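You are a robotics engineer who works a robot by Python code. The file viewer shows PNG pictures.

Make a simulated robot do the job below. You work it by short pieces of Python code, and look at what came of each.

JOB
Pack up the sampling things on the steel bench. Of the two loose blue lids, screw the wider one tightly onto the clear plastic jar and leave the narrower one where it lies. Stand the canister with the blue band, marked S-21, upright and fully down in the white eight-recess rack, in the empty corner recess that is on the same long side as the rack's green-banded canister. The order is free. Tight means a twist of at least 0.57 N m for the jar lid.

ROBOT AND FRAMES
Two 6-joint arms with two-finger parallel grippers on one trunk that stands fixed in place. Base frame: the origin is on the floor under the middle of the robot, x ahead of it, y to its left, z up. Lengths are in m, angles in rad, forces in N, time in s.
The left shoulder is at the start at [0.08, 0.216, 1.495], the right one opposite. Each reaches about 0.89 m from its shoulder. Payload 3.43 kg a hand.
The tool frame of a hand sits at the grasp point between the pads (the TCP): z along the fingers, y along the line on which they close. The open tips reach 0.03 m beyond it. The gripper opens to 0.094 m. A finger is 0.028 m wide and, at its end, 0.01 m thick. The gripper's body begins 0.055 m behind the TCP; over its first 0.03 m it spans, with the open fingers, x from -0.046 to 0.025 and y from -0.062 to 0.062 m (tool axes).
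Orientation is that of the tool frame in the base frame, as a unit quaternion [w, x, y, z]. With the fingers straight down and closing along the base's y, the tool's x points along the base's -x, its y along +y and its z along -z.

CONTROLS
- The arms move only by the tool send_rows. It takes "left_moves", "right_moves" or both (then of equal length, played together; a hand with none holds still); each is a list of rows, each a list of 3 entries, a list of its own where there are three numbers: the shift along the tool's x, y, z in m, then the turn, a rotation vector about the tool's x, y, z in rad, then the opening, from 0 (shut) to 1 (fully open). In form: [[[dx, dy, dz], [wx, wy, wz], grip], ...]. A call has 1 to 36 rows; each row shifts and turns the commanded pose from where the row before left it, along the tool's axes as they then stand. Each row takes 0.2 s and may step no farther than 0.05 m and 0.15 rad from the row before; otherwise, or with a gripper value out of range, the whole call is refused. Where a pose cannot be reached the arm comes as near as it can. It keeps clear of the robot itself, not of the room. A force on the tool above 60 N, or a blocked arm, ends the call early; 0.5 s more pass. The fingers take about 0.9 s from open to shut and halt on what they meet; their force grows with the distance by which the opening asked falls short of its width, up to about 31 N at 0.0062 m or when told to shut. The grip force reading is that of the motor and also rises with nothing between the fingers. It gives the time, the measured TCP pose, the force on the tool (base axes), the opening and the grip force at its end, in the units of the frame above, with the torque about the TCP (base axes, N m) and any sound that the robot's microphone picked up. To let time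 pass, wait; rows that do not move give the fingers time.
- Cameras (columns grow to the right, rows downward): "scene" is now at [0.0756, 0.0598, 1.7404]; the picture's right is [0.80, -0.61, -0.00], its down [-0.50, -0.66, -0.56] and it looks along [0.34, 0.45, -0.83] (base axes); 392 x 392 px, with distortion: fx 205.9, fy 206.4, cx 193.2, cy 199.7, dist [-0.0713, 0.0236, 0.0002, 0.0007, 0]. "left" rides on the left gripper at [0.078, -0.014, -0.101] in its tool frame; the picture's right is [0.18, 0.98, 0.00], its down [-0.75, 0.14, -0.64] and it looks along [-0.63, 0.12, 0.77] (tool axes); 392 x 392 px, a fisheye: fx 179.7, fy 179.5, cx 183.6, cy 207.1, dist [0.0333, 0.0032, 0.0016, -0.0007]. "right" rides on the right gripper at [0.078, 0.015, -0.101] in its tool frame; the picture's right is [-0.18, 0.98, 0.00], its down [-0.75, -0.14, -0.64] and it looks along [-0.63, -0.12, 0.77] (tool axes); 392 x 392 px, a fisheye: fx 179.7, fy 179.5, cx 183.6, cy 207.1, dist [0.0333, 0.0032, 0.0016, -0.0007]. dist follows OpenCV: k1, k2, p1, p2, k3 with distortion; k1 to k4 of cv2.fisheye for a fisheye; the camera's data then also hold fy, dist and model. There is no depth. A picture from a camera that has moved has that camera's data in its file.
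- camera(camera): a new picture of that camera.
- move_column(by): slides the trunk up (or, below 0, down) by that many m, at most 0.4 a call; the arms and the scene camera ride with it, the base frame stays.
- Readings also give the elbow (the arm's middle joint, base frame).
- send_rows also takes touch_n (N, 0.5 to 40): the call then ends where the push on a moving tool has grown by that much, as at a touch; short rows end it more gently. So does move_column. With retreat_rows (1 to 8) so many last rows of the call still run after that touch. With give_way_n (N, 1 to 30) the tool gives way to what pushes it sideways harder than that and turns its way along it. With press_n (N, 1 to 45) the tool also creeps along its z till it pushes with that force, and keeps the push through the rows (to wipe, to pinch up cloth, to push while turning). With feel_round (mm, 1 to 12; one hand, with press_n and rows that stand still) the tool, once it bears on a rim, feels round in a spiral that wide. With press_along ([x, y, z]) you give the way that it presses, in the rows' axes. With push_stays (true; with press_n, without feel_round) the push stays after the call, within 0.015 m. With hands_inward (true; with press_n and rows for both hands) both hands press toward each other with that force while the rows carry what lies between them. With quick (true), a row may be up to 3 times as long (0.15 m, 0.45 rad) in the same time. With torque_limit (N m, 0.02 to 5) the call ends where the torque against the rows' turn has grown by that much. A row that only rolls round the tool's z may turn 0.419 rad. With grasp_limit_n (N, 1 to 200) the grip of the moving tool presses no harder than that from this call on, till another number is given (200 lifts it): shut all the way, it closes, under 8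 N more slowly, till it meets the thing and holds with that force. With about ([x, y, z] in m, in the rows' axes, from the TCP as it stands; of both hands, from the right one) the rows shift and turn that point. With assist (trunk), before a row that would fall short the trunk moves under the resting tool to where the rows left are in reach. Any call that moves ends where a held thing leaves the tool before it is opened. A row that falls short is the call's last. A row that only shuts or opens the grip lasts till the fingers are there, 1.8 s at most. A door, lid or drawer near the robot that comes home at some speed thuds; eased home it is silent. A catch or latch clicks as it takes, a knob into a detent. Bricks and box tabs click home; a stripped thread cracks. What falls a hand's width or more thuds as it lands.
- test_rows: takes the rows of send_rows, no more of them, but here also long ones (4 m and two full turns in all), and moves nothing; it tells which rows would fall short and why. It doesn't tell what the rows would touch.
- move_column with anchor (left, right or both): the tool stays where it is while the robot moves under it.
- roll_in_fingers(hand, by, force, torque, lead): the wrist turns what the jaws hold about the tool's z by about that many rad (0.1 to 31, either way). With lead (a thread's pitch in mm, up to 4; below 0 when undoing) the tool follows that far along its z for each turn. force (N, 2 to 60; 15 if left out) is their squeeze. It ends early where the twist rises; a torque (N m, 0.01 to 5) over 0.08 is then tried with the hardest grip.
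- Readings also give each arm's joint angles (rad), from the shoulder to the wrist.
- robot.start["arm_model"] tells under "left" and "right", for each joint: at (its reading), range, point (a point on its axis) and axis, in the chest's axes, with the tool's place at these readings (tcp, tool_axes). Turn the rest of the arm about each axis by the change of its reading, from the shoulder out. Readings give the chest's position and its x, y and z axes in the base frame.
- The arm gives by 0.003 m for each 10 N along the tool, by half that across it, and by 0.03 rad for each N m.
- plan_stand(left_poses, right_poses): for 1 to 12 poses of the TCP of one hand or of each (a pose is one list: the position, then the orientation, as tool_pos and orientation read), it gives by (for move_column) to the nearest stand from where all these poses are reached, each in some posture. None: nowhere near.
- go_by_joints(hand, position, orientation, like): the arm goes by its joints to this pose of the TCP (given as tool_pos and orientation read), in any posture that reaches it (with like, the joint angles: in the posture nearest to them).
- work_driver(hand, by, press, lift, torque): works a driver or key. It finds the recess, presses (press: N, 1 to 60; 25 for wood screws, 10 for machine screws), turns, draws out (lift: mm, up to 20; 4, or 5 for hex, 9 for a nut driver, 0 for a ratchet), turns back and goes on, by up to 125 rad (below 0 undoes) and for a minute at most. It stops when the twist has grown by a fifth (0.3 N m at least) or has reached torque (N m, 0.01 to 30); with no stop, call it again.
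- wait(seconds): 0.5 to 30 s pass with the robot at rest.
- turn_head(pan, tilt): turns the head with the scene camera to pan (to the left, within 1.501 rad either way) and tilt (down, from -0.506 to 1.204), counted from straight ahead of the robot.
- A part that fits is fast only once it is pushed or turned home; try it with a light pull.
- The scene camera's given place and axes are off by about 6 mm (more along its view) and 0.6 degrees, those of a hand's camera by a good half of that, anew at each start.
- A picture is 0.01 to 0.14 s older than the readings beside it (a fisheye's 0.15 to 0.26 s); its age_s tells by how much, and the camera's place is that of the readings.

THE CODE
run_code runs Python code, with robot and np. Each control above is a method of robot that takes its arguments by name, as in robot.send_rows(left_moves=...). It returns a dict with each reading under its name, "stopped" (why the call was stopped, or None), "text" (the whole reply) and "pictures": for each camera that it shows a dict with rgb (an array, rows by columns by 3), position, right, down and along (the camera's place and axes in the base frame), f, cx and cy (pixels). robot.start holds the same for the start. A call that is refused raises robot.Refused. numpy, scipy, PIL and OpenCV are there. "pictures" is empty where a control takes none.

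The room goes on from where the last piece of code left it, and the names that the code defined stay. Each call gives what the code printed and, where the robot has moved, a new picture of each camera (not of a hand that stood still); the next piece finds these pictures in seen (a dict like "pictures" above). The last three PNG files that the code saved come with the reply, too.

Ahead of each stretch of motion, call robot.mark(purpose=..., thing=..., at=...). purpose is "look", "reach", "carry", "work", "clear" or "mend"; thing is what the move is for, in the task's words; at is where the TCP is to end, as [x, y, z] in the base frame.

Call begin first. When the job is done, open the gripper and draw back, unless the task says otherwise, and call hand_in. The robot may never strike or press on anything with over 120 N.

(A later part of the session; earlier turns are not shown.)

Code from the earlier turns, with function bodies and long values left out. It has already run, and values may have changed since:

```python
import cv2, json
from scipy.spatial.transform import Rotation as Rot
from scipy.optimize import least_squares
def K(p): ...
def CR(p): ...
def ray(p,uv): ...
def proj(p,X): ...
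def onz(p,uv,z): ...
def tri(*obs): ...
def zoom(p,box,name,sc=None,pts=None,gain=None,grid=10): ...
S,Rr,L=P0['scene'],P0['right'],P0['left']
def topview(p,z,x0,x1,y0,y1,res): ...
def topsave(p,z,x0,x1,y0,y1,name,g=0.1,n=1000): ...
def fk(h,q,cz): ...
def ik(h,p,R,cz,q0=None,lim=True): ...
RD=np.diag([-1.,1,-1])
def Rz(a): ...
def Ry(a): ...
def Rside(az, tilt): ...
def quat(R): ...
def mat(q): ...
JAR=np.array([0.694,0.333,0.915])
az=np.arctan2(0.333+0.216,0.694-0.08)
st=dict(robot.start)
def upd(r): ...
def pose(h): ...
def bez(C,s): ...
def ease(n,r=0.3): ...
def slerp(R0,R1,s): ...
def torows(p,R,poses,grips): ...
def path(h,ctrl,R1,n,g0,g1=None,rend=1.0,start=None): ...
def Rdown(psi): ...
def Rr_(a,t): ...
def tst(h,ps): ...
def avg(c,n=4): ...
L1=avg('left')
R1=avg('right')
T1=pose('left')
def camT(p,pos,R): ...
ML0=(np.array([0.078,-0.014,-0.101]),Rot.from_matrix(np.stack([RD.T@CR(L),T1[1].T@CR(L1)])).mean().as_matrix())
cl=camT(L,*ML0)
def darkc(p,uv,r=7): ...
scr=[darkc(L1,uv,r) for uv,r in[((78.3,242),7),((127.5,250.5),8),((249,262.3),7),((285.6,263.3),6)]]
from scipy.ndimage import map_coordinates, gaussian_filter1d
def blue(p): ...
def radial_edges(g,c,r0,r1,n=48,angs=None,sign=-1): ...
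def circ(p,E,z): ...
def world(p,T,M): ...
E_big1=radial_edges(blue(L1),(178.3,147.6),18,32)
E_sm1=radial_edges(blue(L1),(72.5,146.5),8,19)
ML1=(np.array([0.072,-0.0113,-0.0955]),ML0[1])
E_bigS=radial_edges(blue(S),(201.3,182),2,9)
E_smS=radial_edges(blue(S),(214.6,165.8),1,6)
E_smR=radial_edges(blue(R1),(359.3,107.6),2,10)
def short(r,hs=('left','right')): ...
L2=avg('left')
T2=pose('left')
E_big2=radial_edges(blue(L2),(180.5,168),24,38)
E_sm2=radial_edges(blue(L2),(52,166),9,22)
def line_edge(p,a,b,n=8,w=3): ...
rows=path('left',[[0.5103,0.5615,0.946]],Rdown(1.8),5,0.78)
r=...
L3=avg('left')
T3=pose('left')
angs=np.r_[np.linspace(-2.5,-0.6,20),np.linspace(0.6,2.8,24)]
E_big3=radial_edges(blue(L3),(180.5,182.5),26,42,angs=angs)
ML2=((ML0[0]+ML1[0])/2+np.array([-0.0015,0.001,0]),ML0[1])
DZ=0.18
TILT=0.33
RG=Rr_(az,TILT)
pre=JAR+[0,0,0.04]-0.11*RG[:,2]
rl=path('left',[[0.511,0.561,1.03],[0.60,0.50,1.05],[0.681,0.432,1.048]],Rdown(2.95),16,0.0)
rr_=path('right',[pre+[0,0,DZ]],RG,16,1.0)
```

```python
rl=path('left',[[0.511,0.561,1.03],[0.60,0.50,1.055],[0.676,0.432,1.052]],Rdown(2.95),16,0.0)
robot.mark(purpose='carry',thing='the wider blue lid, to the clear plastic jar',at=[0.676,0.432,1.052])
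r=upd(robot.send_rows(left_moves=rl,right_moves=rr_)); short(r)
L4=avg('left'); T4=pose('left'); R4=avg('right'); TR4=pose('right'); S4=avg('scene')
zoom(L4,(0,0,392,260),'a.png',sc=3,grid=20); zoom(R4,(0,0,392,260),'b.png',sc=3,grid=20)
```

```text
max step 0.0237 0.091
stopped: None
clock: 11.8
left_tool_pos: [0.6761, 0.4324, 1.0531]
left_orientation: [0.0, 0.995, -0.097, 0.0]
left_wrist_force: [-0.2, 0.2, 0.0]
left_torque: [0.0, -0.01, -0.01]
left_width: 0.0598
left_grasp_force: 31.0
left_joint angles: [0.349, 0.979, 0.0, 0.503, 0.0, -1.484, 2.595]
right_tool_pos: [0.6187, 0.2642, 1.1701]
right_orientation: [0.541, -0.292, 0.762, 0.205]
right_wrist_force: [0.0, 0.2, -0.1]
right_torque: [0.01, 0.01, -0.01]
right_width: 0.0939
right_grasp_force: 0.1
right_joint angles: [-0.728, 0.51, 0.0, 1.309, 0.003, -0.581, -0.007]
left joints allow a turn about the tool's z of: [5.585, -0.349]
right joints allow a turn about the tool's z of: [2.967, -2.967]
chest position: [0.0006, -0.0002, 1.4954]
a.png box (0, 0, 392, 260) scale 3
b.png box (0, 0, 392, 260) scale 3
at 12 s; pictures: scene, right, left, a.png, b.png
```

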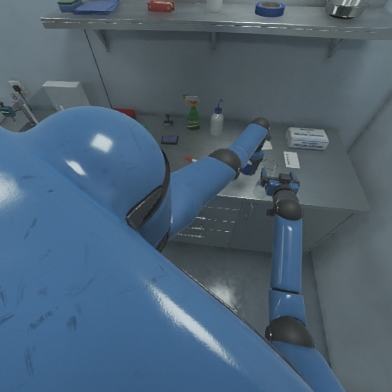

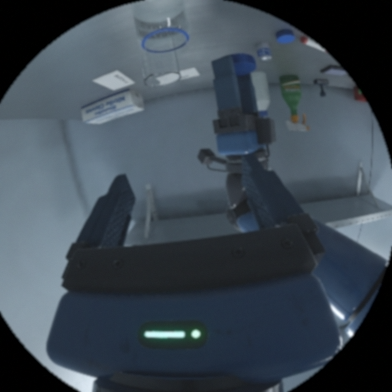

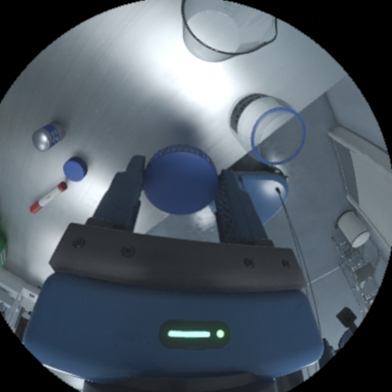

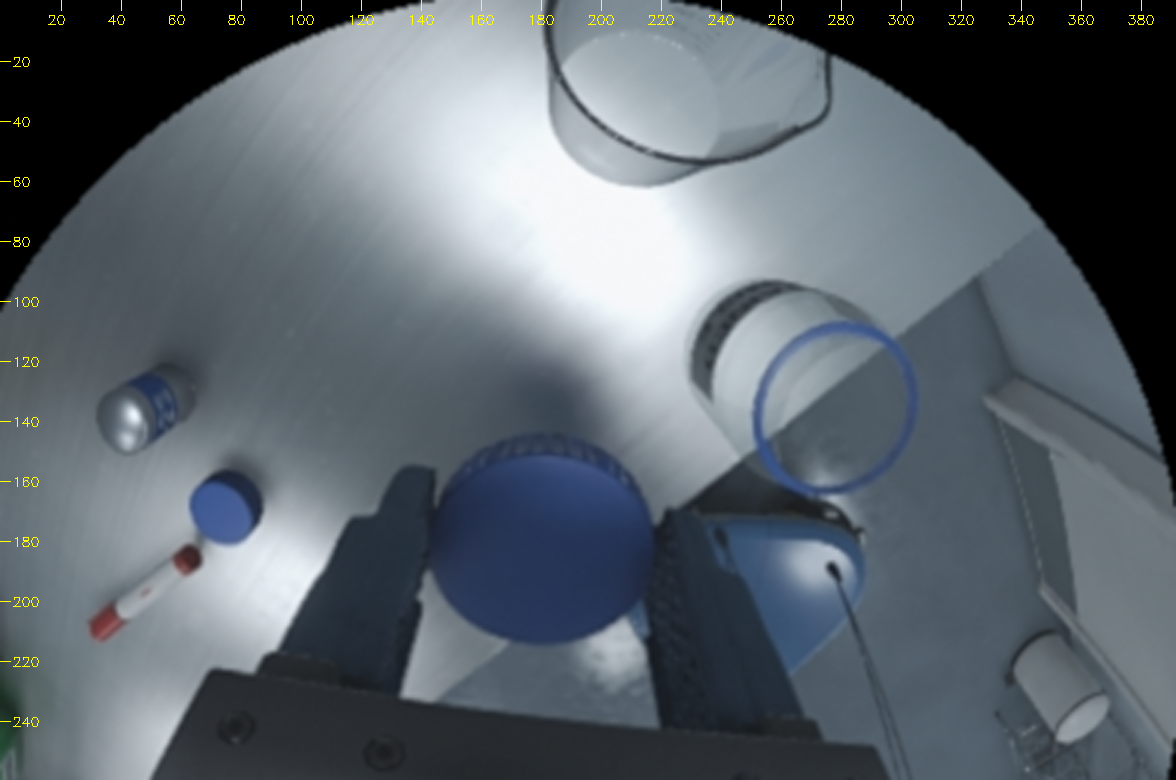

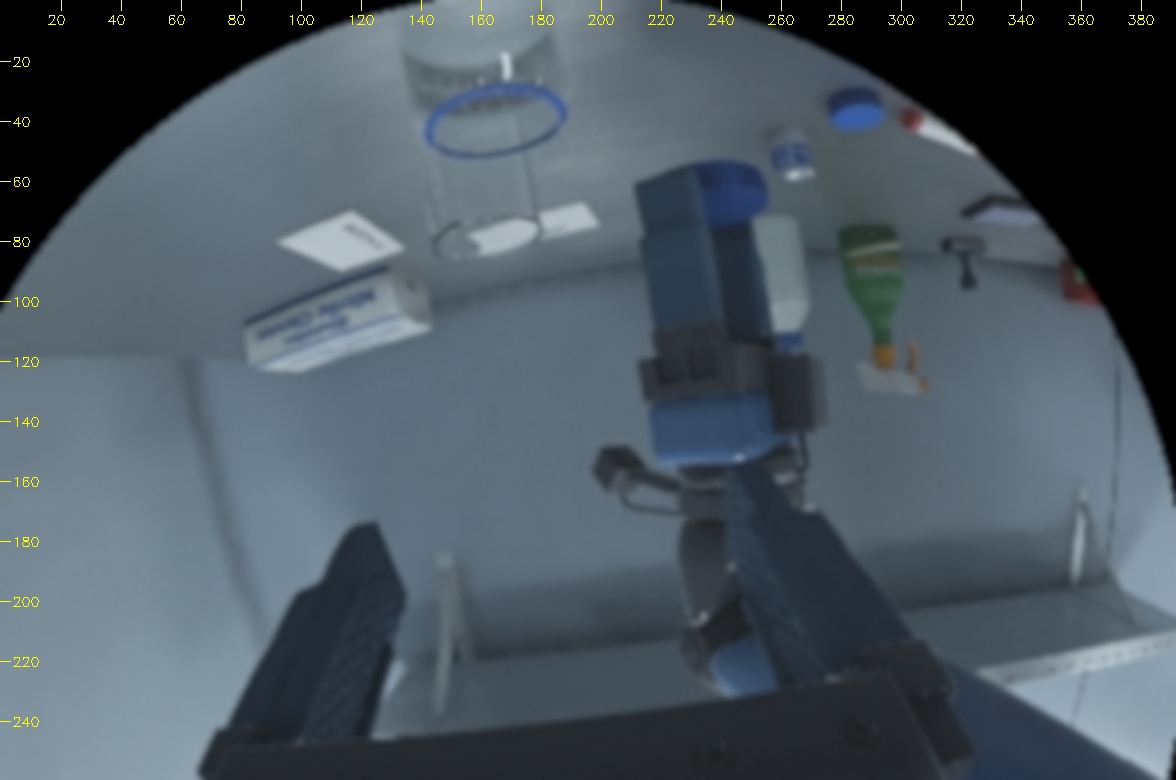

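```python
def cpts(c,r,n=48,a0=0,a1=2*np.pi):
    a=np.linspace(a0,a1,n,endpoint=False); return np.stack([c[0]+r*np.cos(a),c[1]+r*np.sin(a),np.full(n,c[2])],1)
def ridge(g,uv,w=3,mode='ridge',closed=True):
    t=np.roll(uv,-1,0)-np.roll(uv,1,0) if closed else np.gradient(uv,axis=0)
    nn=np.stack([t[:,1],-t[:,0]],1); nn/=np.linalg.norm(nn,axis=1)[:,None]
    if np.mean(np.sum(nn*(uv-uv.mean(0)),1))<0: nn=-nn
    out=[]
    for c,n_ in zip(uv,nn):
        rs=np.arange(-w,w,.05); v=map_coordinates(g,[c[1]+rs*n_[1],c[0]+rs*n_[0]],order=3,mode='nearest')
        d=gaussian_filter1d(v,14,mode='nearest') if mode=='ridge' else -gaussian_filter1d(v,12,order=1,mode='nearest')
        if mode=='abs': d=abs(d)
        out.append(c+n_*rs[np.argmax(d)])
    return np.array(out)
def ringpts(p,uv,z,r,w=3,mode='ridge'):
    c=onz(p,uv,z)
    for _ in range(3):
        E=ridge(blue(p),proj(p,cpts(c,r)),w,mode); x,sd=circ(p,E,z); c=np.r_[x[:2],z]; r=x[2]
    print(x,sd); return E
EJ={'S':ringpts(S,(264.2,182.8),1.005,.028,2),'R1':ringpts(R1,(295.7,138.3),1.005,.028),'L4':ringpts(L4,(277,135),1.005,.028,5),'R4':ringpts(R4,(164.5,40.5),1.005,.028,4)}
ESM={'S':E_smS,'R1':E_smR,'L1':E_sm1,'L2':E_sm2,'L3':ringpts(L3,(40,178),.93,.019,3,'edge'),'L4':ringpts(L4,(73,170),.93,.019,3,'edge'),'R4':ringpts(R4,(285,38.5),.93,.019,2,'edge')}
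EB={'S':E_bigS,'L1':E_big1,'L2':E_big2}
zoom(L4,(220,85,315,175),'a.png',pts=EJ['L4']); zoom(R4,(120,0,310,95),'b.png',pts=np.r_[EJ['R4'],ESM['R4']]); zoom(L4,(20,110,120,220),'c.png',pts=ESM['L4'])
```

```text
[0.6965 0.3353 0.0276] 0.00048
[0.6944 0.3329 0.0274] 0.00015
[0.713  0.3479 0.0266] 0.00014
[0.6789 0.3217 0.025 ] 0.00018
[0.6368 0.6034 0.0192] 0.00018
[0.6444 0.6068 0.0189] 0.00038
[0.6274 0.5892 0.0192] 0.00051
a.png box (220, 85, 315, 175) scale 11
b.png box (120, 0, 310, 95) scale 5
c.png box (20, 110, 120, 220) scale 10
at 12 s; pictures: a.png, b.png, c.png
```

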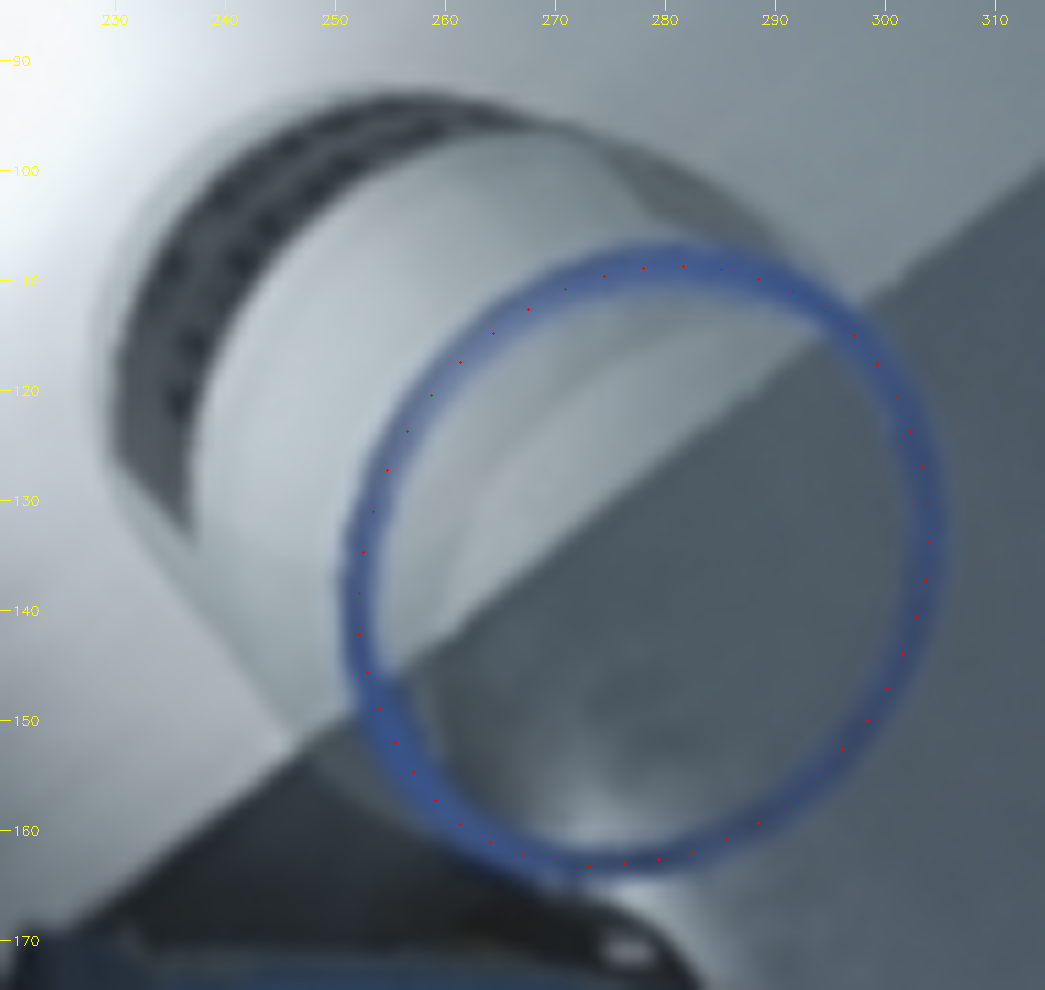

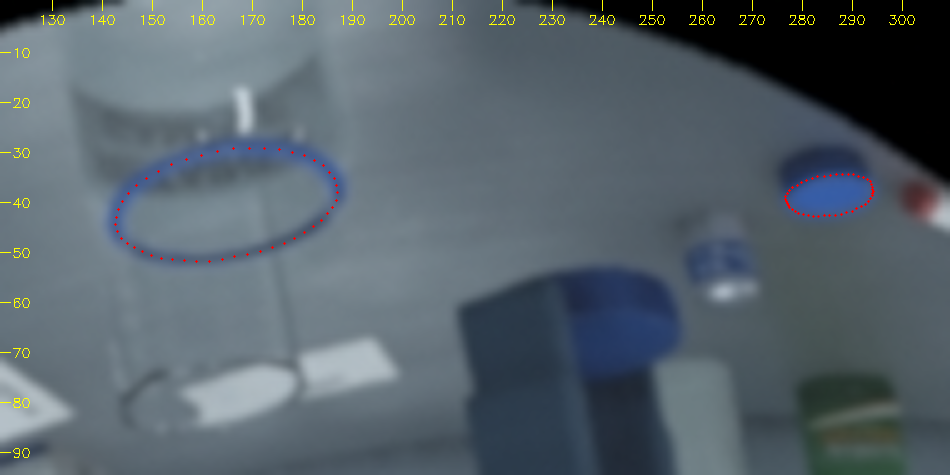

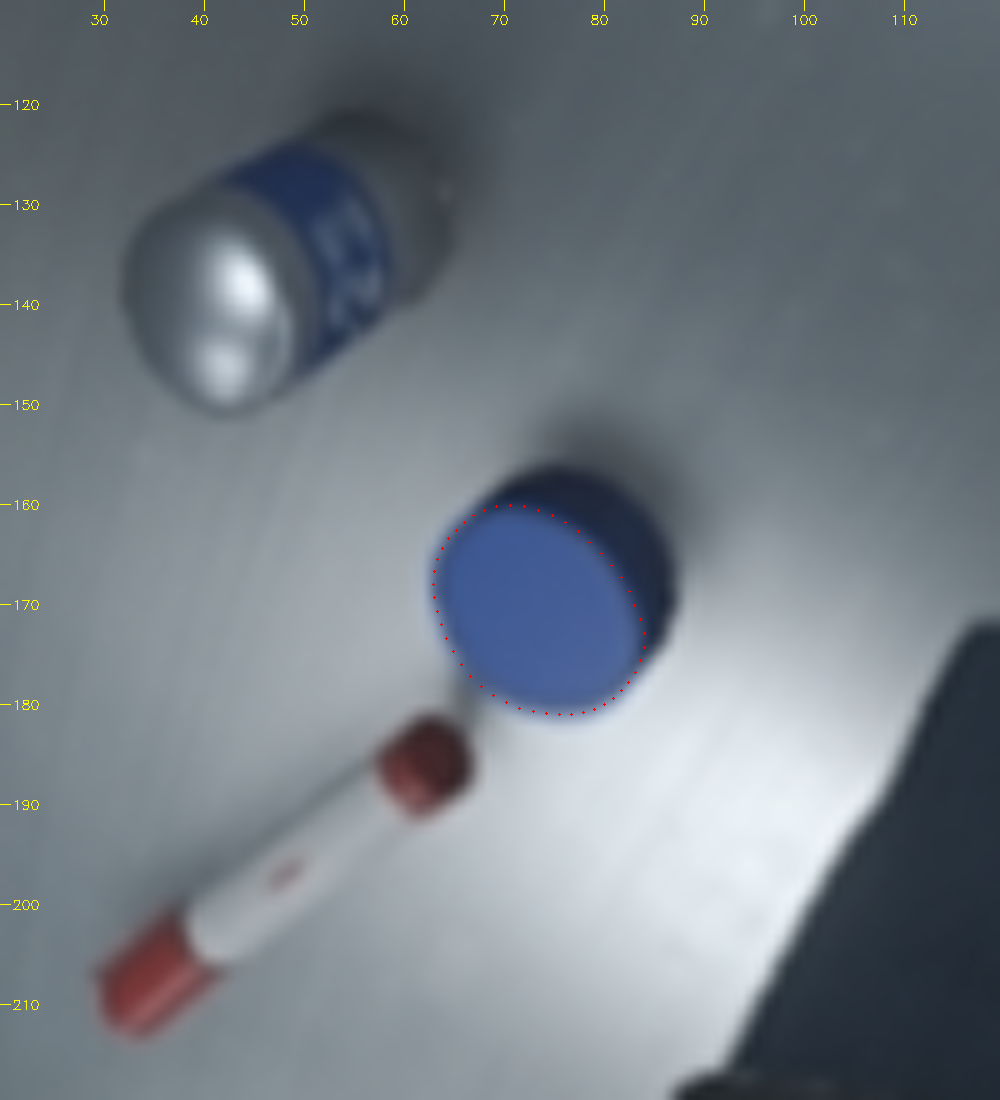

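```python
T0=(np.array(robot.start['left_tool_pos']),mat(robot.start['left_orientation']))
TR1=(np.array([0.6343,0.0992,1.2448]),mat([0,0,1,0.001]))
MR0=(np.array([0.078,0.015,-0.101]),Rot.from_matrix(np.stack([TR1[1].T@CR(R1),TR4[1].T@CR(R4)])).mean().as_matrix())
for p,T in((L,T0),(L1,T1),(L2,T2),(L3,T3),(L4,T4)): print('L',p['position']-(T[0]+T[1]@ML0[0]),Rot.from_matrix(CR(p)@(T[1]@ML0[1]).T).as_rotvec())
for p,T in((R1,TR1),(R4,TR4)): print('R',p['position']-(T[0]+T[1]@MR0[0]),Rot.from_matrix(CR(p)@(T[1]@MR0[1]).T).as_rotvec())
V={'S':(S,'S',None),'L0':(L,'L',T0),'L1':(L1,'L',T1),'L2':(L2,'L',T2),'L3':(L3,'L',T3),'L4':(L4,'L',T4),'R1':(R1,'R',TR1),'R4':(R4,'R',TR4)}
def rays(p,E):
    E=np.atleast_2d(np.array(E,float))
    if p['model']=='fisheye':
        x=(E[:,0]-p['cx'])/p['f']; y=(E[:,1]-p['cy'])/p['fy']; td=np.hypot(x,y)+1e-12; k=p['dist']; t=td.copy()
        for _ in range(12): t=td/(1+k[0]*t**2+k[1]*t**4+k[2]*t**6+k[3]*t**8)
        d=np.stack([x/td*np.sin(t),y/td*np.sin(t),np.cos(t)],1)
    else:
        n=cv2.undistortPoints(E[None],K(p),np.array(p['dist'],float)).reshape(-1,2); d=np.c_[n,np.ones(len(n))]; d/=np.linalg.norm(d,axis=1)[:,None]
    return d@CR(p).T
def circres(p,E,c,r):
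    d=rays(p,E); o=p['position']; X=o+d*((c[2]-o[2])/d[:,2])[:,None]
    a=np.arctan2(X[:,1]-c[1],X[:,0]-c[0])
    Q=lambda a:proj(p,np.stack([c[0]+r*np.cos(a),c[1]+r*np.sin(a),a*0+c[2]],1))
    u=Q(a); t=Q(a+.01)-Q(a-.01); t/=np.linalg.norm(t,axis=1)[:,None]
    e=E-u; return e[:,0]*t[:,1]-e[:,1]*t[:,0]
CIRC={'jar':([.695,.335,1.003,.027],EJ),'small':([.631,.602,.93,.019],ESM),'big':([.51,.561,.929,.029],EB)}
PTS={}
scrR=[darkc(R1,uv,r) for uv,r in[((81.5,264),6),((118,263.3),7),((237.5,252.3),8),((286.8,244),7)]]
FING={'L':[((123.7,153.5),1,-1,.0939),((123.9,182),-1,-1,.0939),((240.3,172.7),1,1,.0939),((230.8,197.7),-1,1,.0939),((137,155),1,-1,.0729),((229.2,170.2),1,1,.0729),((220,196),-1,1,.0729)],'R':[]}
zoom(R4,(100,160,160,240),'a.png',gain=1); zoom(R1,(225,140,285,230),'b.png',gain=1)
```

```text
L [0.0002 0.0018 0.0009] [-0.0006 -0.0008  0.0008]
L [0.0013 0.003  0.0011] [-0.0009  0.0004 -0.0008]
L [0.0007 0.0023 0.002 ] [-0.0024  0.001  -0.0007]
L [-0.0002  0.0019 -0.0008] [-0.0007  0.0018 -0.0004]
L [ 0.0009  0.0025 -0.0014] [-0.0007  0.0017 -0.0017]
R [0.0002 0.0004 0.0006] [-0.0017  0.0014 -0.0007]
R [-0.0001  0.0002 -0.0002] [ 0.0008 -0.0011  0.0018]
a.png box (100, 160, 160, 240) scale 13
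b.png box (225, 140, 285, 230) scale 12
at 12 s; pictures: a.png, b.png
```

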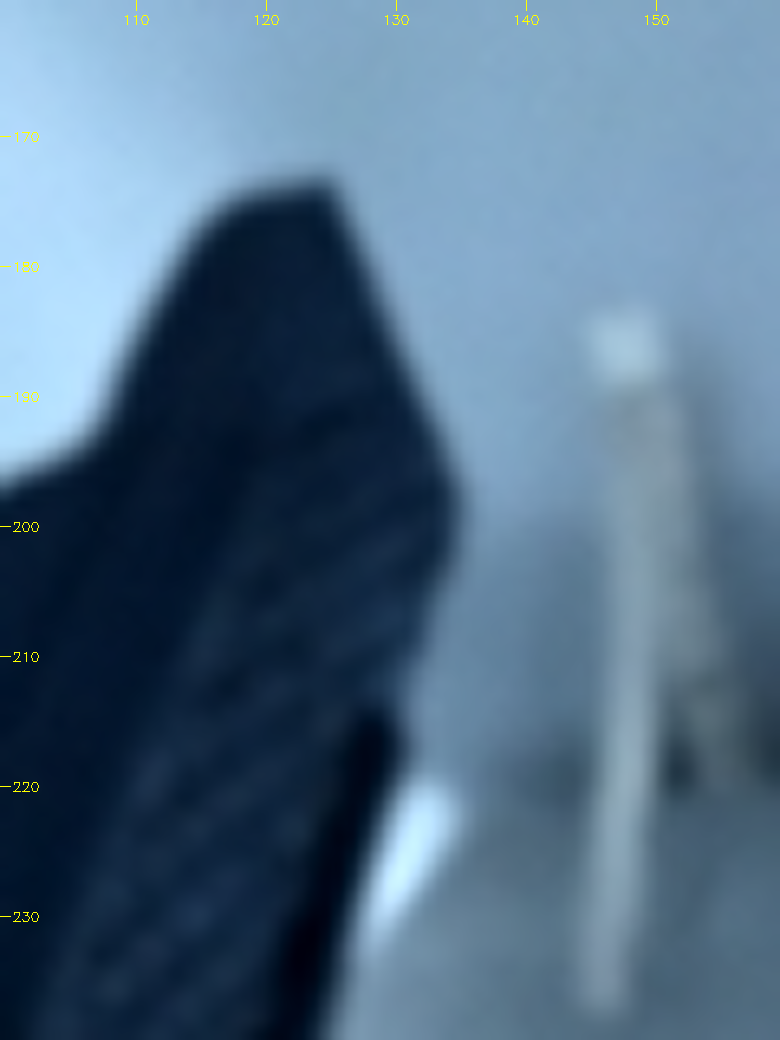

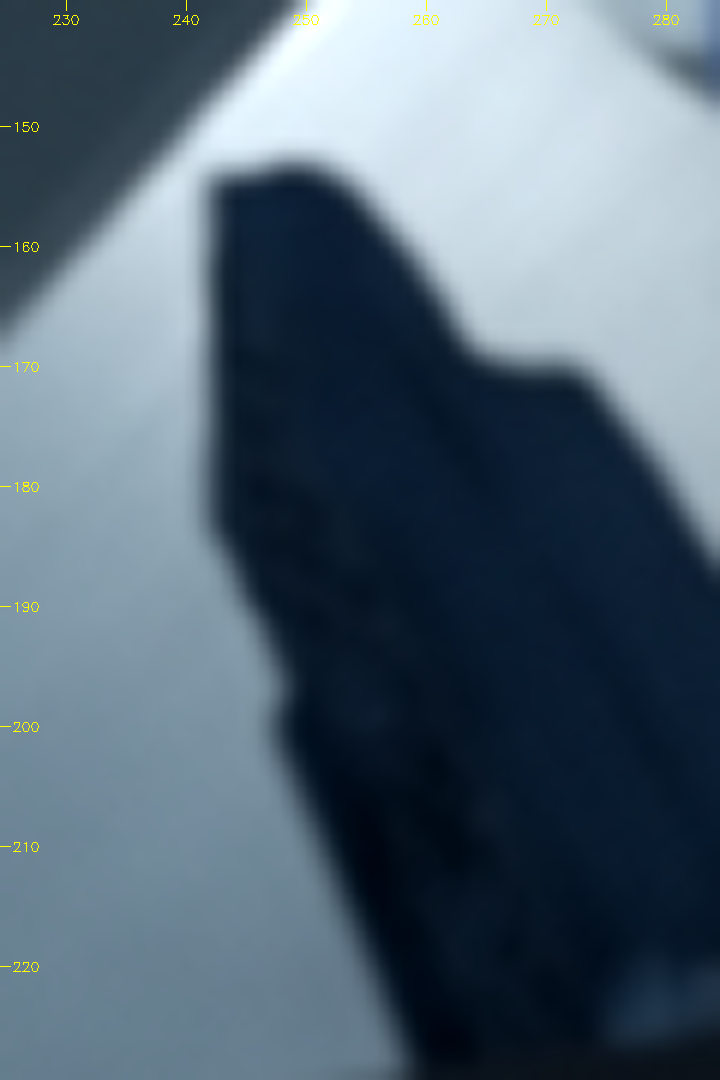

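```python
FING['R']=[((125.2,173),1,-1,.0939),((135.4,199),-1,-1,.0939),((241.8,154),1,1,.0939),((241.8,183),-1,1,.0939)]
SCR={'L':scr,'R':scrR}; M0={'L':ML0,'R':MR0}
def rv(w): return Rot.from_rotvec(w).as_matrix()
def bundle(fs=0.003,extra=None,xp=None):
    par={}
    def add(n,v,sd=None): par[n]=(np.array(v,float),None if sd is None else np.array(sd,float)*np.ones(len(v)))
    for c in'LR': add('m'+c,np.zeros(6),[.003,.003,.006,.006,.006,.006]); add('f'+c,[0],fs)
    add('mS',np.zeros(6),[.005,.005,.01,.01,.01,.01]); add('fS',[0],fs); add('oR',np.zeros(3),.002)
    for k,(p,c,T) in V.items(): add('v'+k,np.zeros(6),[.0006]*3+[.0015]*3)
    add('fing',[.0135,.03,0],[.001,.001,.0007]); add('scr',[.022,-.062,.022,.04],[.006,.006,.01,.01])
    for k,(x,_) in CIRC.items(): add('c'+k,x)
    for k,(x,_) in PTS.items(): add('p'+k,x)
    for k,(x,sd) in (xp or {}).items(): add(k,x,sd)
    names=list(par); sl={}; i=0
    for n in names: sl[n]=slice(i,i+len(par[n][0])); i+=len(par[n][0])
    def build(x):
        g={n:x[sl[n]] for n in names}; M={}; C={}
        for c in'LR': M[c]=(M0[c][0]+M0[c][1]@g['m'+c][:3],M0[c][1]@rv(g['m'+c][3:]))
        TT={}
        for k,(p,c,T) in V.items():
            d=g['v'+k]
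            if c=='S': q=camT(p,p['position']+CR(p)@g['mS'][:3]+d[:3],rv(d[3:])@CR(p)@rv(g['mS'][3:]))
            else:
                TT[k]=(T[0]+d[:3]+(g['oR'] if c=='R' else 0),rv(d[3:])@T[1]); q=world(p,TT[k],M[c])
            q['f']=p['f']*(1+g['f'+c][0]); q['fy']=p['fy']*(1+g['f'+c][0]); C[k]=q
        g['TT']=TT
        return g,M,C
    def res(x,rep=False):
        g,M,C=build(x); out={}
        out['prior']=np.concatenate([(g[n]-par[n][0])/par[n][1] for n in names if par[n][1] is not None])
        for c,p in(('L',C['L1']),('R',C['R1'])):
            q=camT(p,*M[c]); a,z,o=g['fing']; s_=g['scr']
            out['fing'+c]=(proj(q,[[sx*a,sy*(w/2+o),z] for _,sx,sy,w in FING[c]])-[f[0] for f in FING[c]]).ravel()/.6
            out['scr'+c]=(proj(q,[[s_[0],y,s_[1]] for y in(-s_[3],-s_[2],s_[2],s_[3])])-SCR[c]).ravel()/.6
        for k,(_,O) in CIRC.items():
            for v,E in O.items(): out[k+v]=circres(C[v],E,g['c'+k][:3],g['c'+k][3])/.3*np.sqrt(6/len(E))
        for k,(_,O) in PTS.items():
            for v,e in O.items(): out[k+v]=(proj(C[v],g['p'+k])[0]-e)/.5
        if extra: extra(g,M,C,out)
        if rep: print({k:round(float(np.sum(v**2)),1) for k,v in out.items()})
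        return np.concatenate(list(out.values()))
    r=least_squares(res,np.concatenate([par[n][0] for n in names]),x_scale=1e-3,max_nfev=12)
    res(r.x,True); g,M,C=build(r.x); sd=np.sqrt(np.diag(np.linalg.inv(r.jac.T@r.jac)))
    for n in names:
        if n[0]!='v': print(n,g[n],'+-',sd[sl[n]])
    print({c:M[c][0] for c in M})
    return g,M,C
G,M,C=bundle()
```

```text
{'prior': 14.1, 'fingL': 3.2, 'scrL': 0.3, 'fingR': 2.1, 'scrR': 1.3, 'jarS': 1.1, 'jarR1': 0.9, 'jarL4': 1.5, 'jarR4': 0.8, 'smallS': 1.3, 'smallR1': 2.8, 'smallL1': 1.6, 'smallL2': 1.6, 'smallL3': 1.9, 'smallL4': 4.4, 'smallR4': 2.3, 'bigS': 1.4, 'bigL1': 1.1, 'bigL2': 2.7}
mL [ 0.0014  0.0011  0.0053 -0.0076 -0.0015  0.0027] +- [0.0004 0.0007 0.001  0.0034 0.0027 0.0021]
fL [-0.0005] +- [0.0028]
mR [-0.0018  0.0008  0.0045 -0.004   0.0038  0.0005] +- [0.0004 0.0007 0.001  0.0033 0.003  0.0018]
fR [0.0012] +- [0.0024]
mS [-0.0003  0.0012 -0.0011  0.0012 -0.0014  0.0074] +- [0.0045 0.0043 0.0052 0.0041 0.0044 0.0043]
fS [-0.0002] +- [0.0029]
oR [-0.0006 -0.0006  0.0005] +- [0.0011 0.0012 0.0013]
fing [0.0135 0.0293 0.0007] +- [0.0002 0.0008 0.0003]
scr [ 0.0243 -0.0642  0.0214  0.039 ] +- [0.0012 0.001  0.0005 0.001 ]
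cjar [0.7034 0.3382 0.9927 0.0285] +- [0.0007 0.0007 0.001  0.0002]
csmall [0.6359 0.6065 0.9252 0.0196] +- [0.0007 0.0007 0.0011 0.0001]
cbig [0.5094 0.5643 0.9239 0.0301] +- [0.0006 0.001  0.002  0.0003]
{'L': array([ 0.0741, -0.0118, -0.0976]), 'R': array([ 0.0748,  0.0126, -0.0981])}
at 12 s; pictures: none, as the robot has not moved
```

```python
J=G['cjar'][:3].copy()
def enh(p,s=3,k=6):
    q=dict(p); a=p['rgb'].astype(np.float32); q['rgb']=np.clip(128+k*(a-cv2.GaussianBlur(a,(0,0),s)),0,255); return q
L4b=avg('left',10); R4b=avg('right',10)
for k,p,box,n in(('L4',L4b,(215,80,335,190),'a.png'),('R4',R4b,(115,0,215,90),'b.png')):
    pts=np.concatenate([proj(C[k],cpts([J[0],J[1],z],r_,40)) for z,r_ in((0.91,.033),(1.005,.027))])
    zoom(enh(p),box,n,pts=pts)
az=np.arctan2(J[1]+.216,J[0]-.08)
for cz in(1.285,1.295,1.305):
    print(cz,[(z,ik('left',np.r_[J[:2],z],RD,cz,lim=False)[0][5].round(3)) for z in(1.02,1.03,1.04,1.05)],ik('left',T4[0],RD,cz,lim=False)[0][5].round(3))
    for t,zg in((.25,.955),(.25,.962),(.33,.955)):
        R=Rr_(az,t); q,e=ik('right',np.r_[J[:2],zg]-.017*R[:,2],R,cz,[-.7,.9,0,.5,0,-.2,0]); print('   ',t,zg,q.round(2),round(e,4))
```

```text
a.png box (215, 80, 335, 190) scale 9
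b.png box (115, 0, 215, 90) scale 11
1.285 [(1.02, np.float64(-1.989)), (1.03, np.float64(-2.009)), (1.04, np.float64(-2.027)), (1.05, np.float64(-2.045))] -2.055
    0.25 0.955 [-0.73  0.92  0.    0.51 -0.   -0.1   0.  ] 0.0
    0.25 0.962 [-0.73  0.9   0.    0.56 -0.   -0.14  0.  ] 0.0
    0.33 0.955 [-0.73  0.92  0.    0.55 -0.   -0.23  0.  ] 0.0
1.295 [(1.02, np.float64(-1.969)), (1.03, np.float64(-1.989)), (1.04, np.float64(-2.009)), (1.05, np.float64(-2.027))] -2.037
    0.25 0.955 [-0.73  0.95  0.    0.41 -0.01 -0.04  0.01] 0.0
    0.25 0.962 [-0.73  0.92  0.    0.48 -0.   -0.09  0.  ] 0.0
    0.33 0.955 [-0.73  0.95  0.    0.47 -0.   -0.17  0.  ] 0.0
1.305 [(1.02, np.float64(-1.949)), (1.03, np.float64(-1.969)), (1.04, np.float64(-1.989)), (1.05, np.float64(-2.009))] -2.018
    0.25 0.955 [-0.73  1.03  0.    0.22  0.01  0.08 -0.01] 0.0012
    0.25 0.962 [-0.73  0.97  0.    0.36 -0.05 -0.01  0.05] 0.0
    0.33 0.955 [-0.73  0.99  0.    0.34 -0.   -0.09  0.  ] 0.0
at 12 s; pictures: a.png, b.png
```

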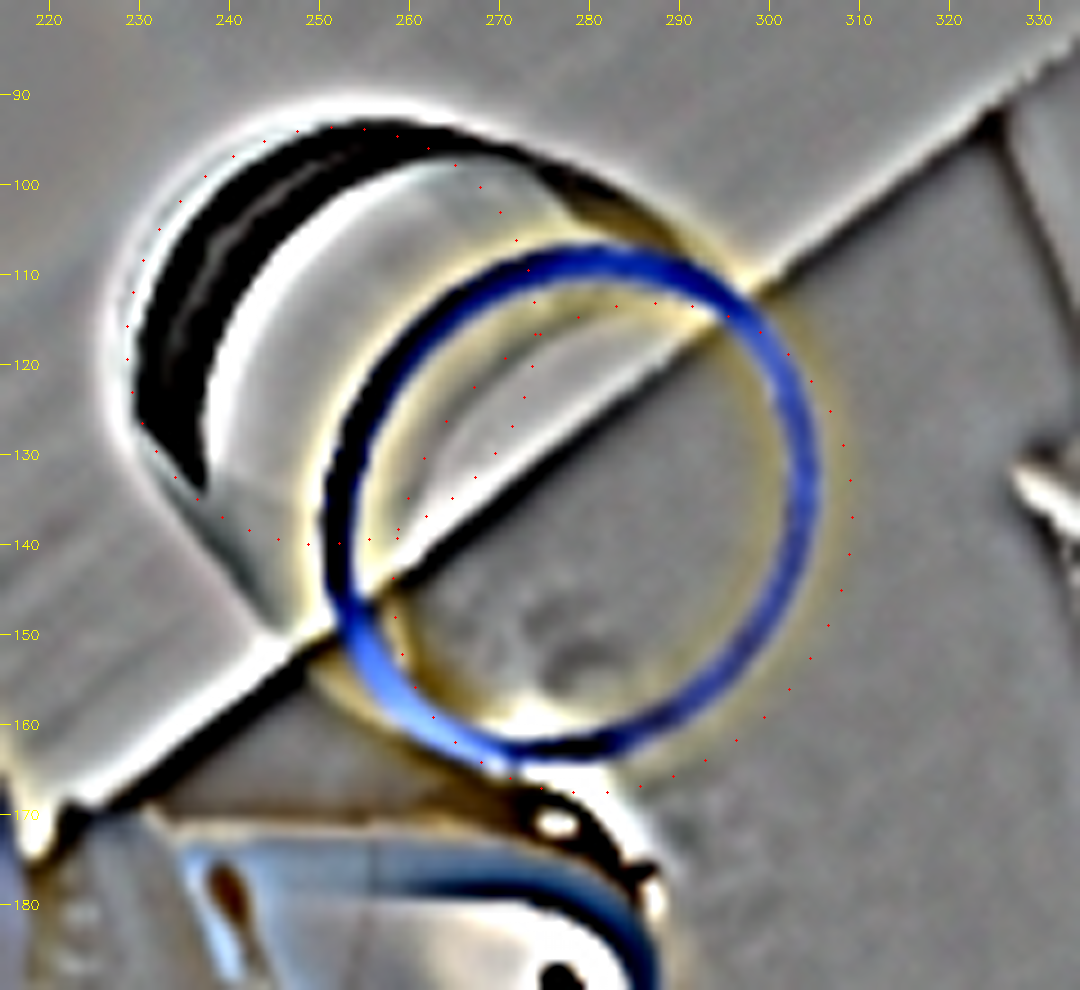

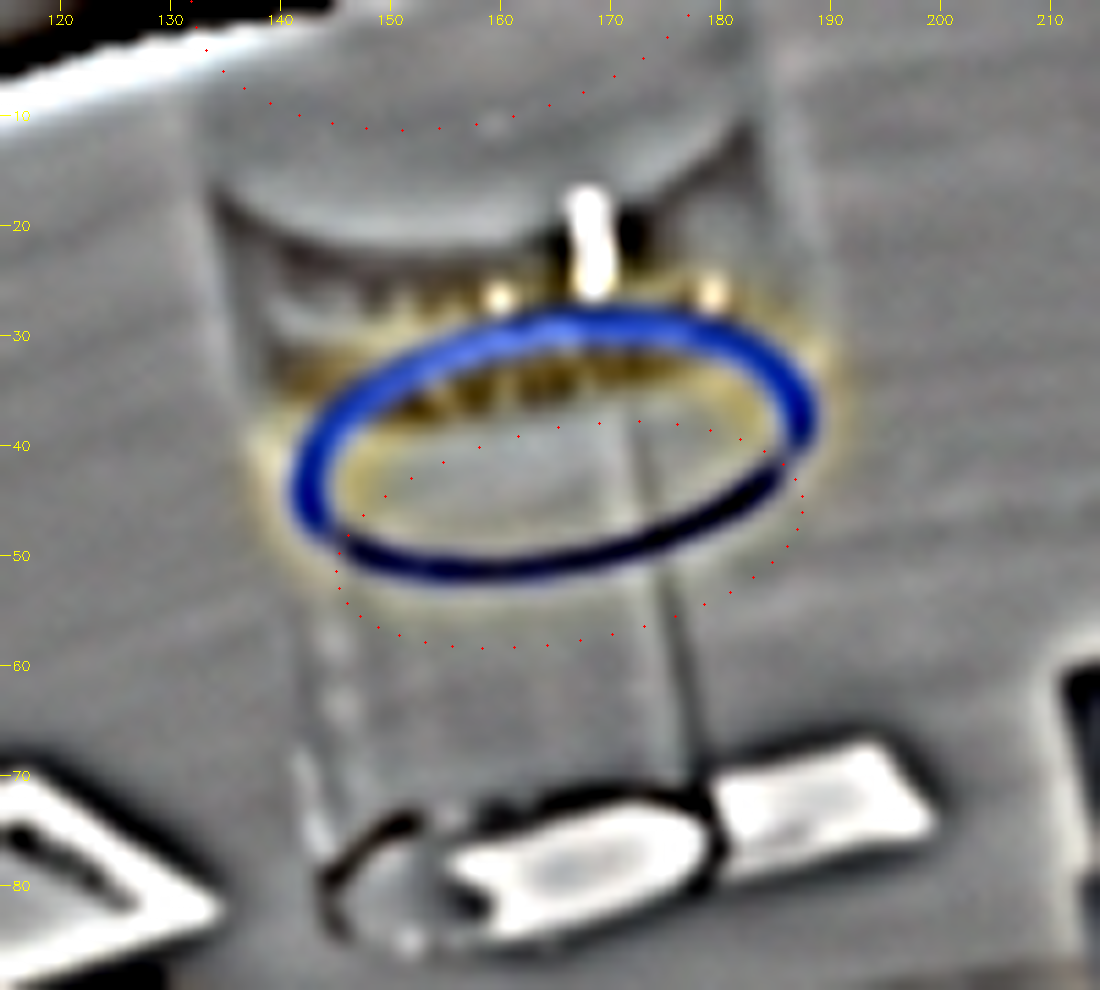

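```python
robot.mark(purpose='reach',thing='the clear plastic jar',at=[0.691,0.327,0.965])
r=upd(robot.move_column(by=-0.19,anchor='left')); short(r)
L5=avg('left'); T5=pose('left'); R5=avg('right',8); TR5=pose('right'); S5=avg('scene')
zoom(R5,(80,40,320,250),'a.png',gain=1); zoom(S5,(150,40,392,260),'b.png')
```

```text
stopped: None
clock: 14.7
left_tool_pos: [0.6761, 0.4334, 1.054]
left_orientation: [0.0, 0.995, -0.099, -0.001]
left_wrist_force: [-0.3, -0.5, 0.1]
left_torque: [-0.01, -0.04, 0.02]
left_width: 0.0598
left_grasp_force: 30.7
left_joint angles: [0.349, 1.023, 0.0, 0.958, -0.002, -1.981, 2.595]
left hand out of reach, approached as far as the arm can: row 1
right_tool_pos: [0.6175, 0.2633, 1.0004]
right_orientation: [0.542, -0.291, 0.761, 0.205]
right_wrist_force: [0.2, -0.3, 1.2]
right_torque: [0.02, -0.02, 0.0]
right_width: 0.0939
right_grasp_force: 0.0
right_joint angles: [-0.728, 0.51, 0.0, 1.309, 0.003, -0.583, -0.007]
chest position: [0.0001, 0.0005, 1.3251]
a.png box (80, 40, 320, 250) scale 4
b.png box (150, 40, 392, 260) scale 4
at 15 s; pictures: scene, right, a.png, b.png
```

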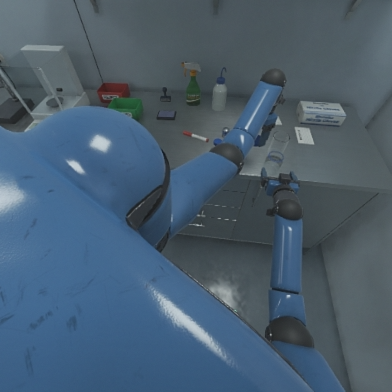

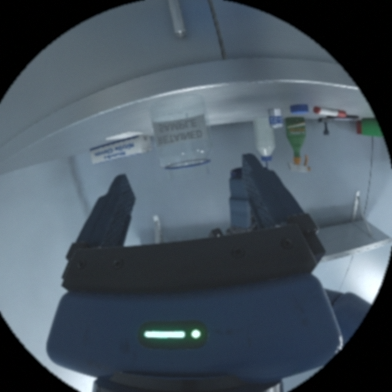

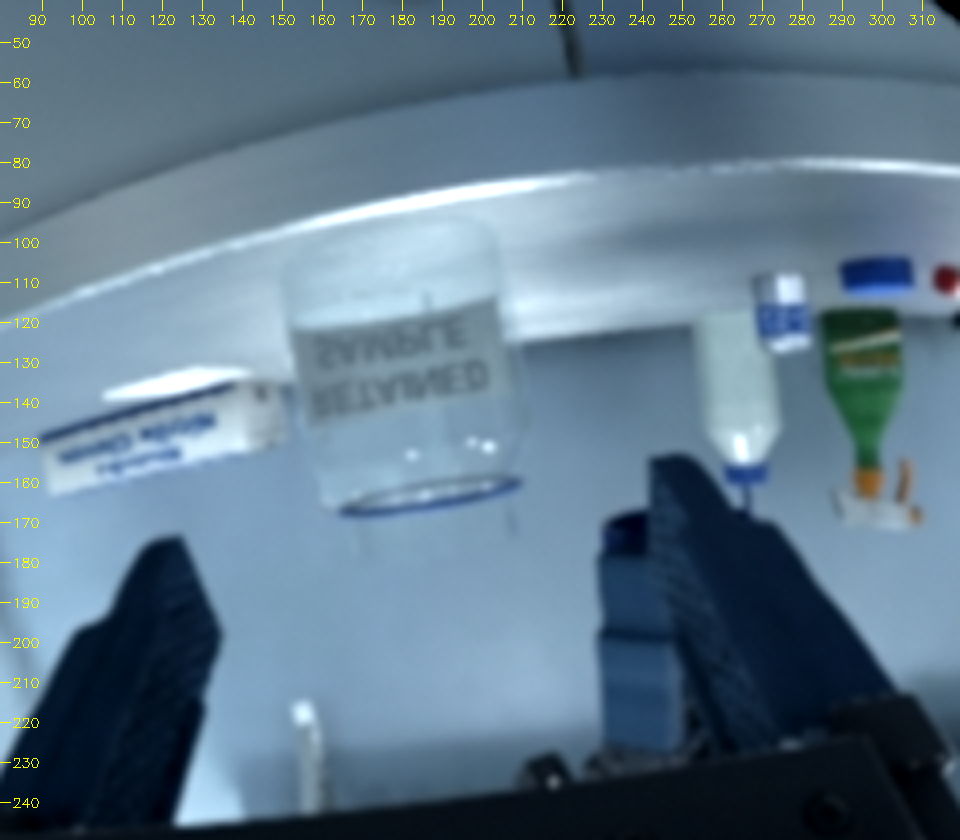

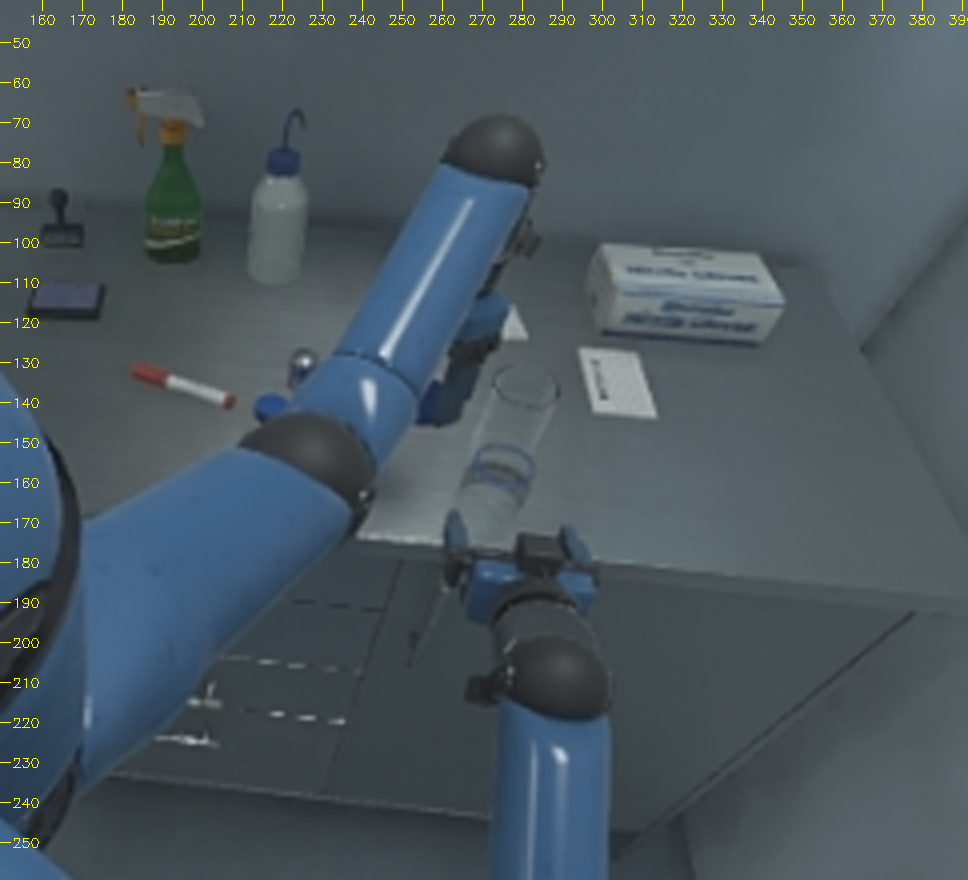

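```python
V['L5']=(L5,'L',T5); V['R5']=(R5,'R',TR5); V['S5']=(S5,'S',None)
EJ['L5']=ringpts(L5,(277,135),0.9927,.0285,3); EJ['S5']=ringpts(S5,(275.6,155.5),0.9927,.0285,2)
c5=world(R5,TR5,M['R'])
pts=np.concatenate([proj(c5,cpts([J[0],J[1],z],r_,60)) for z,r_ in((0.91,.034),(0.98,.035),(J[2],.0285),(1.007,.026))])
zoom(enh(R5,3,5),(135,80,235,190),'a.png',pts=pts); zoom(enh(R5,3,8),(135,80,235,190),'b.png')
def axr(c,uv,ctr):
    o,d=ray(c,uv); t=np.dot(ctr[:2]-o[:2],d[:2])/np.dot(d[:2],d[:2]); X=o+t*d; e=X[:2]-ctr[:2]
    return round(float((d[0]*e[1]-d[1]*e[0])/np.linalg.norm(d[:2])),4),round(float(X[2]),4)
for uv in[(170.5,179),(208.3,174),(163.5,168),(210.5,160),(149.5,108),(204,100),(155,150),(211.5,145)]: print(uv,axr(c5,uv,J))
```

```text
[0.7071 0.3396 0.0292] 0.00015
[0.7065 0.3405 0.0281] 0.00048
a.png box (135, 80, 235, 190) scale 10
b.png box (135, 80, 235, 190) scale 10
(170.5, 179) (-0.0249, 1.0066)
(208.3, 174) (0.0248, 1.0081)
(163.5, 168) (-0.0309, 0.9906)
(210.5, 160) (0.0301, 0.9903)
(149.5, 108) (-0.0339, 0.9125)
(204, 100) (0.0337, 0.9144)
(155, 150) (-0.037, 0.9659)
(211.5, 145) (0.034, 0.9716)
at 15 s; pictures: a.png, b.png
```

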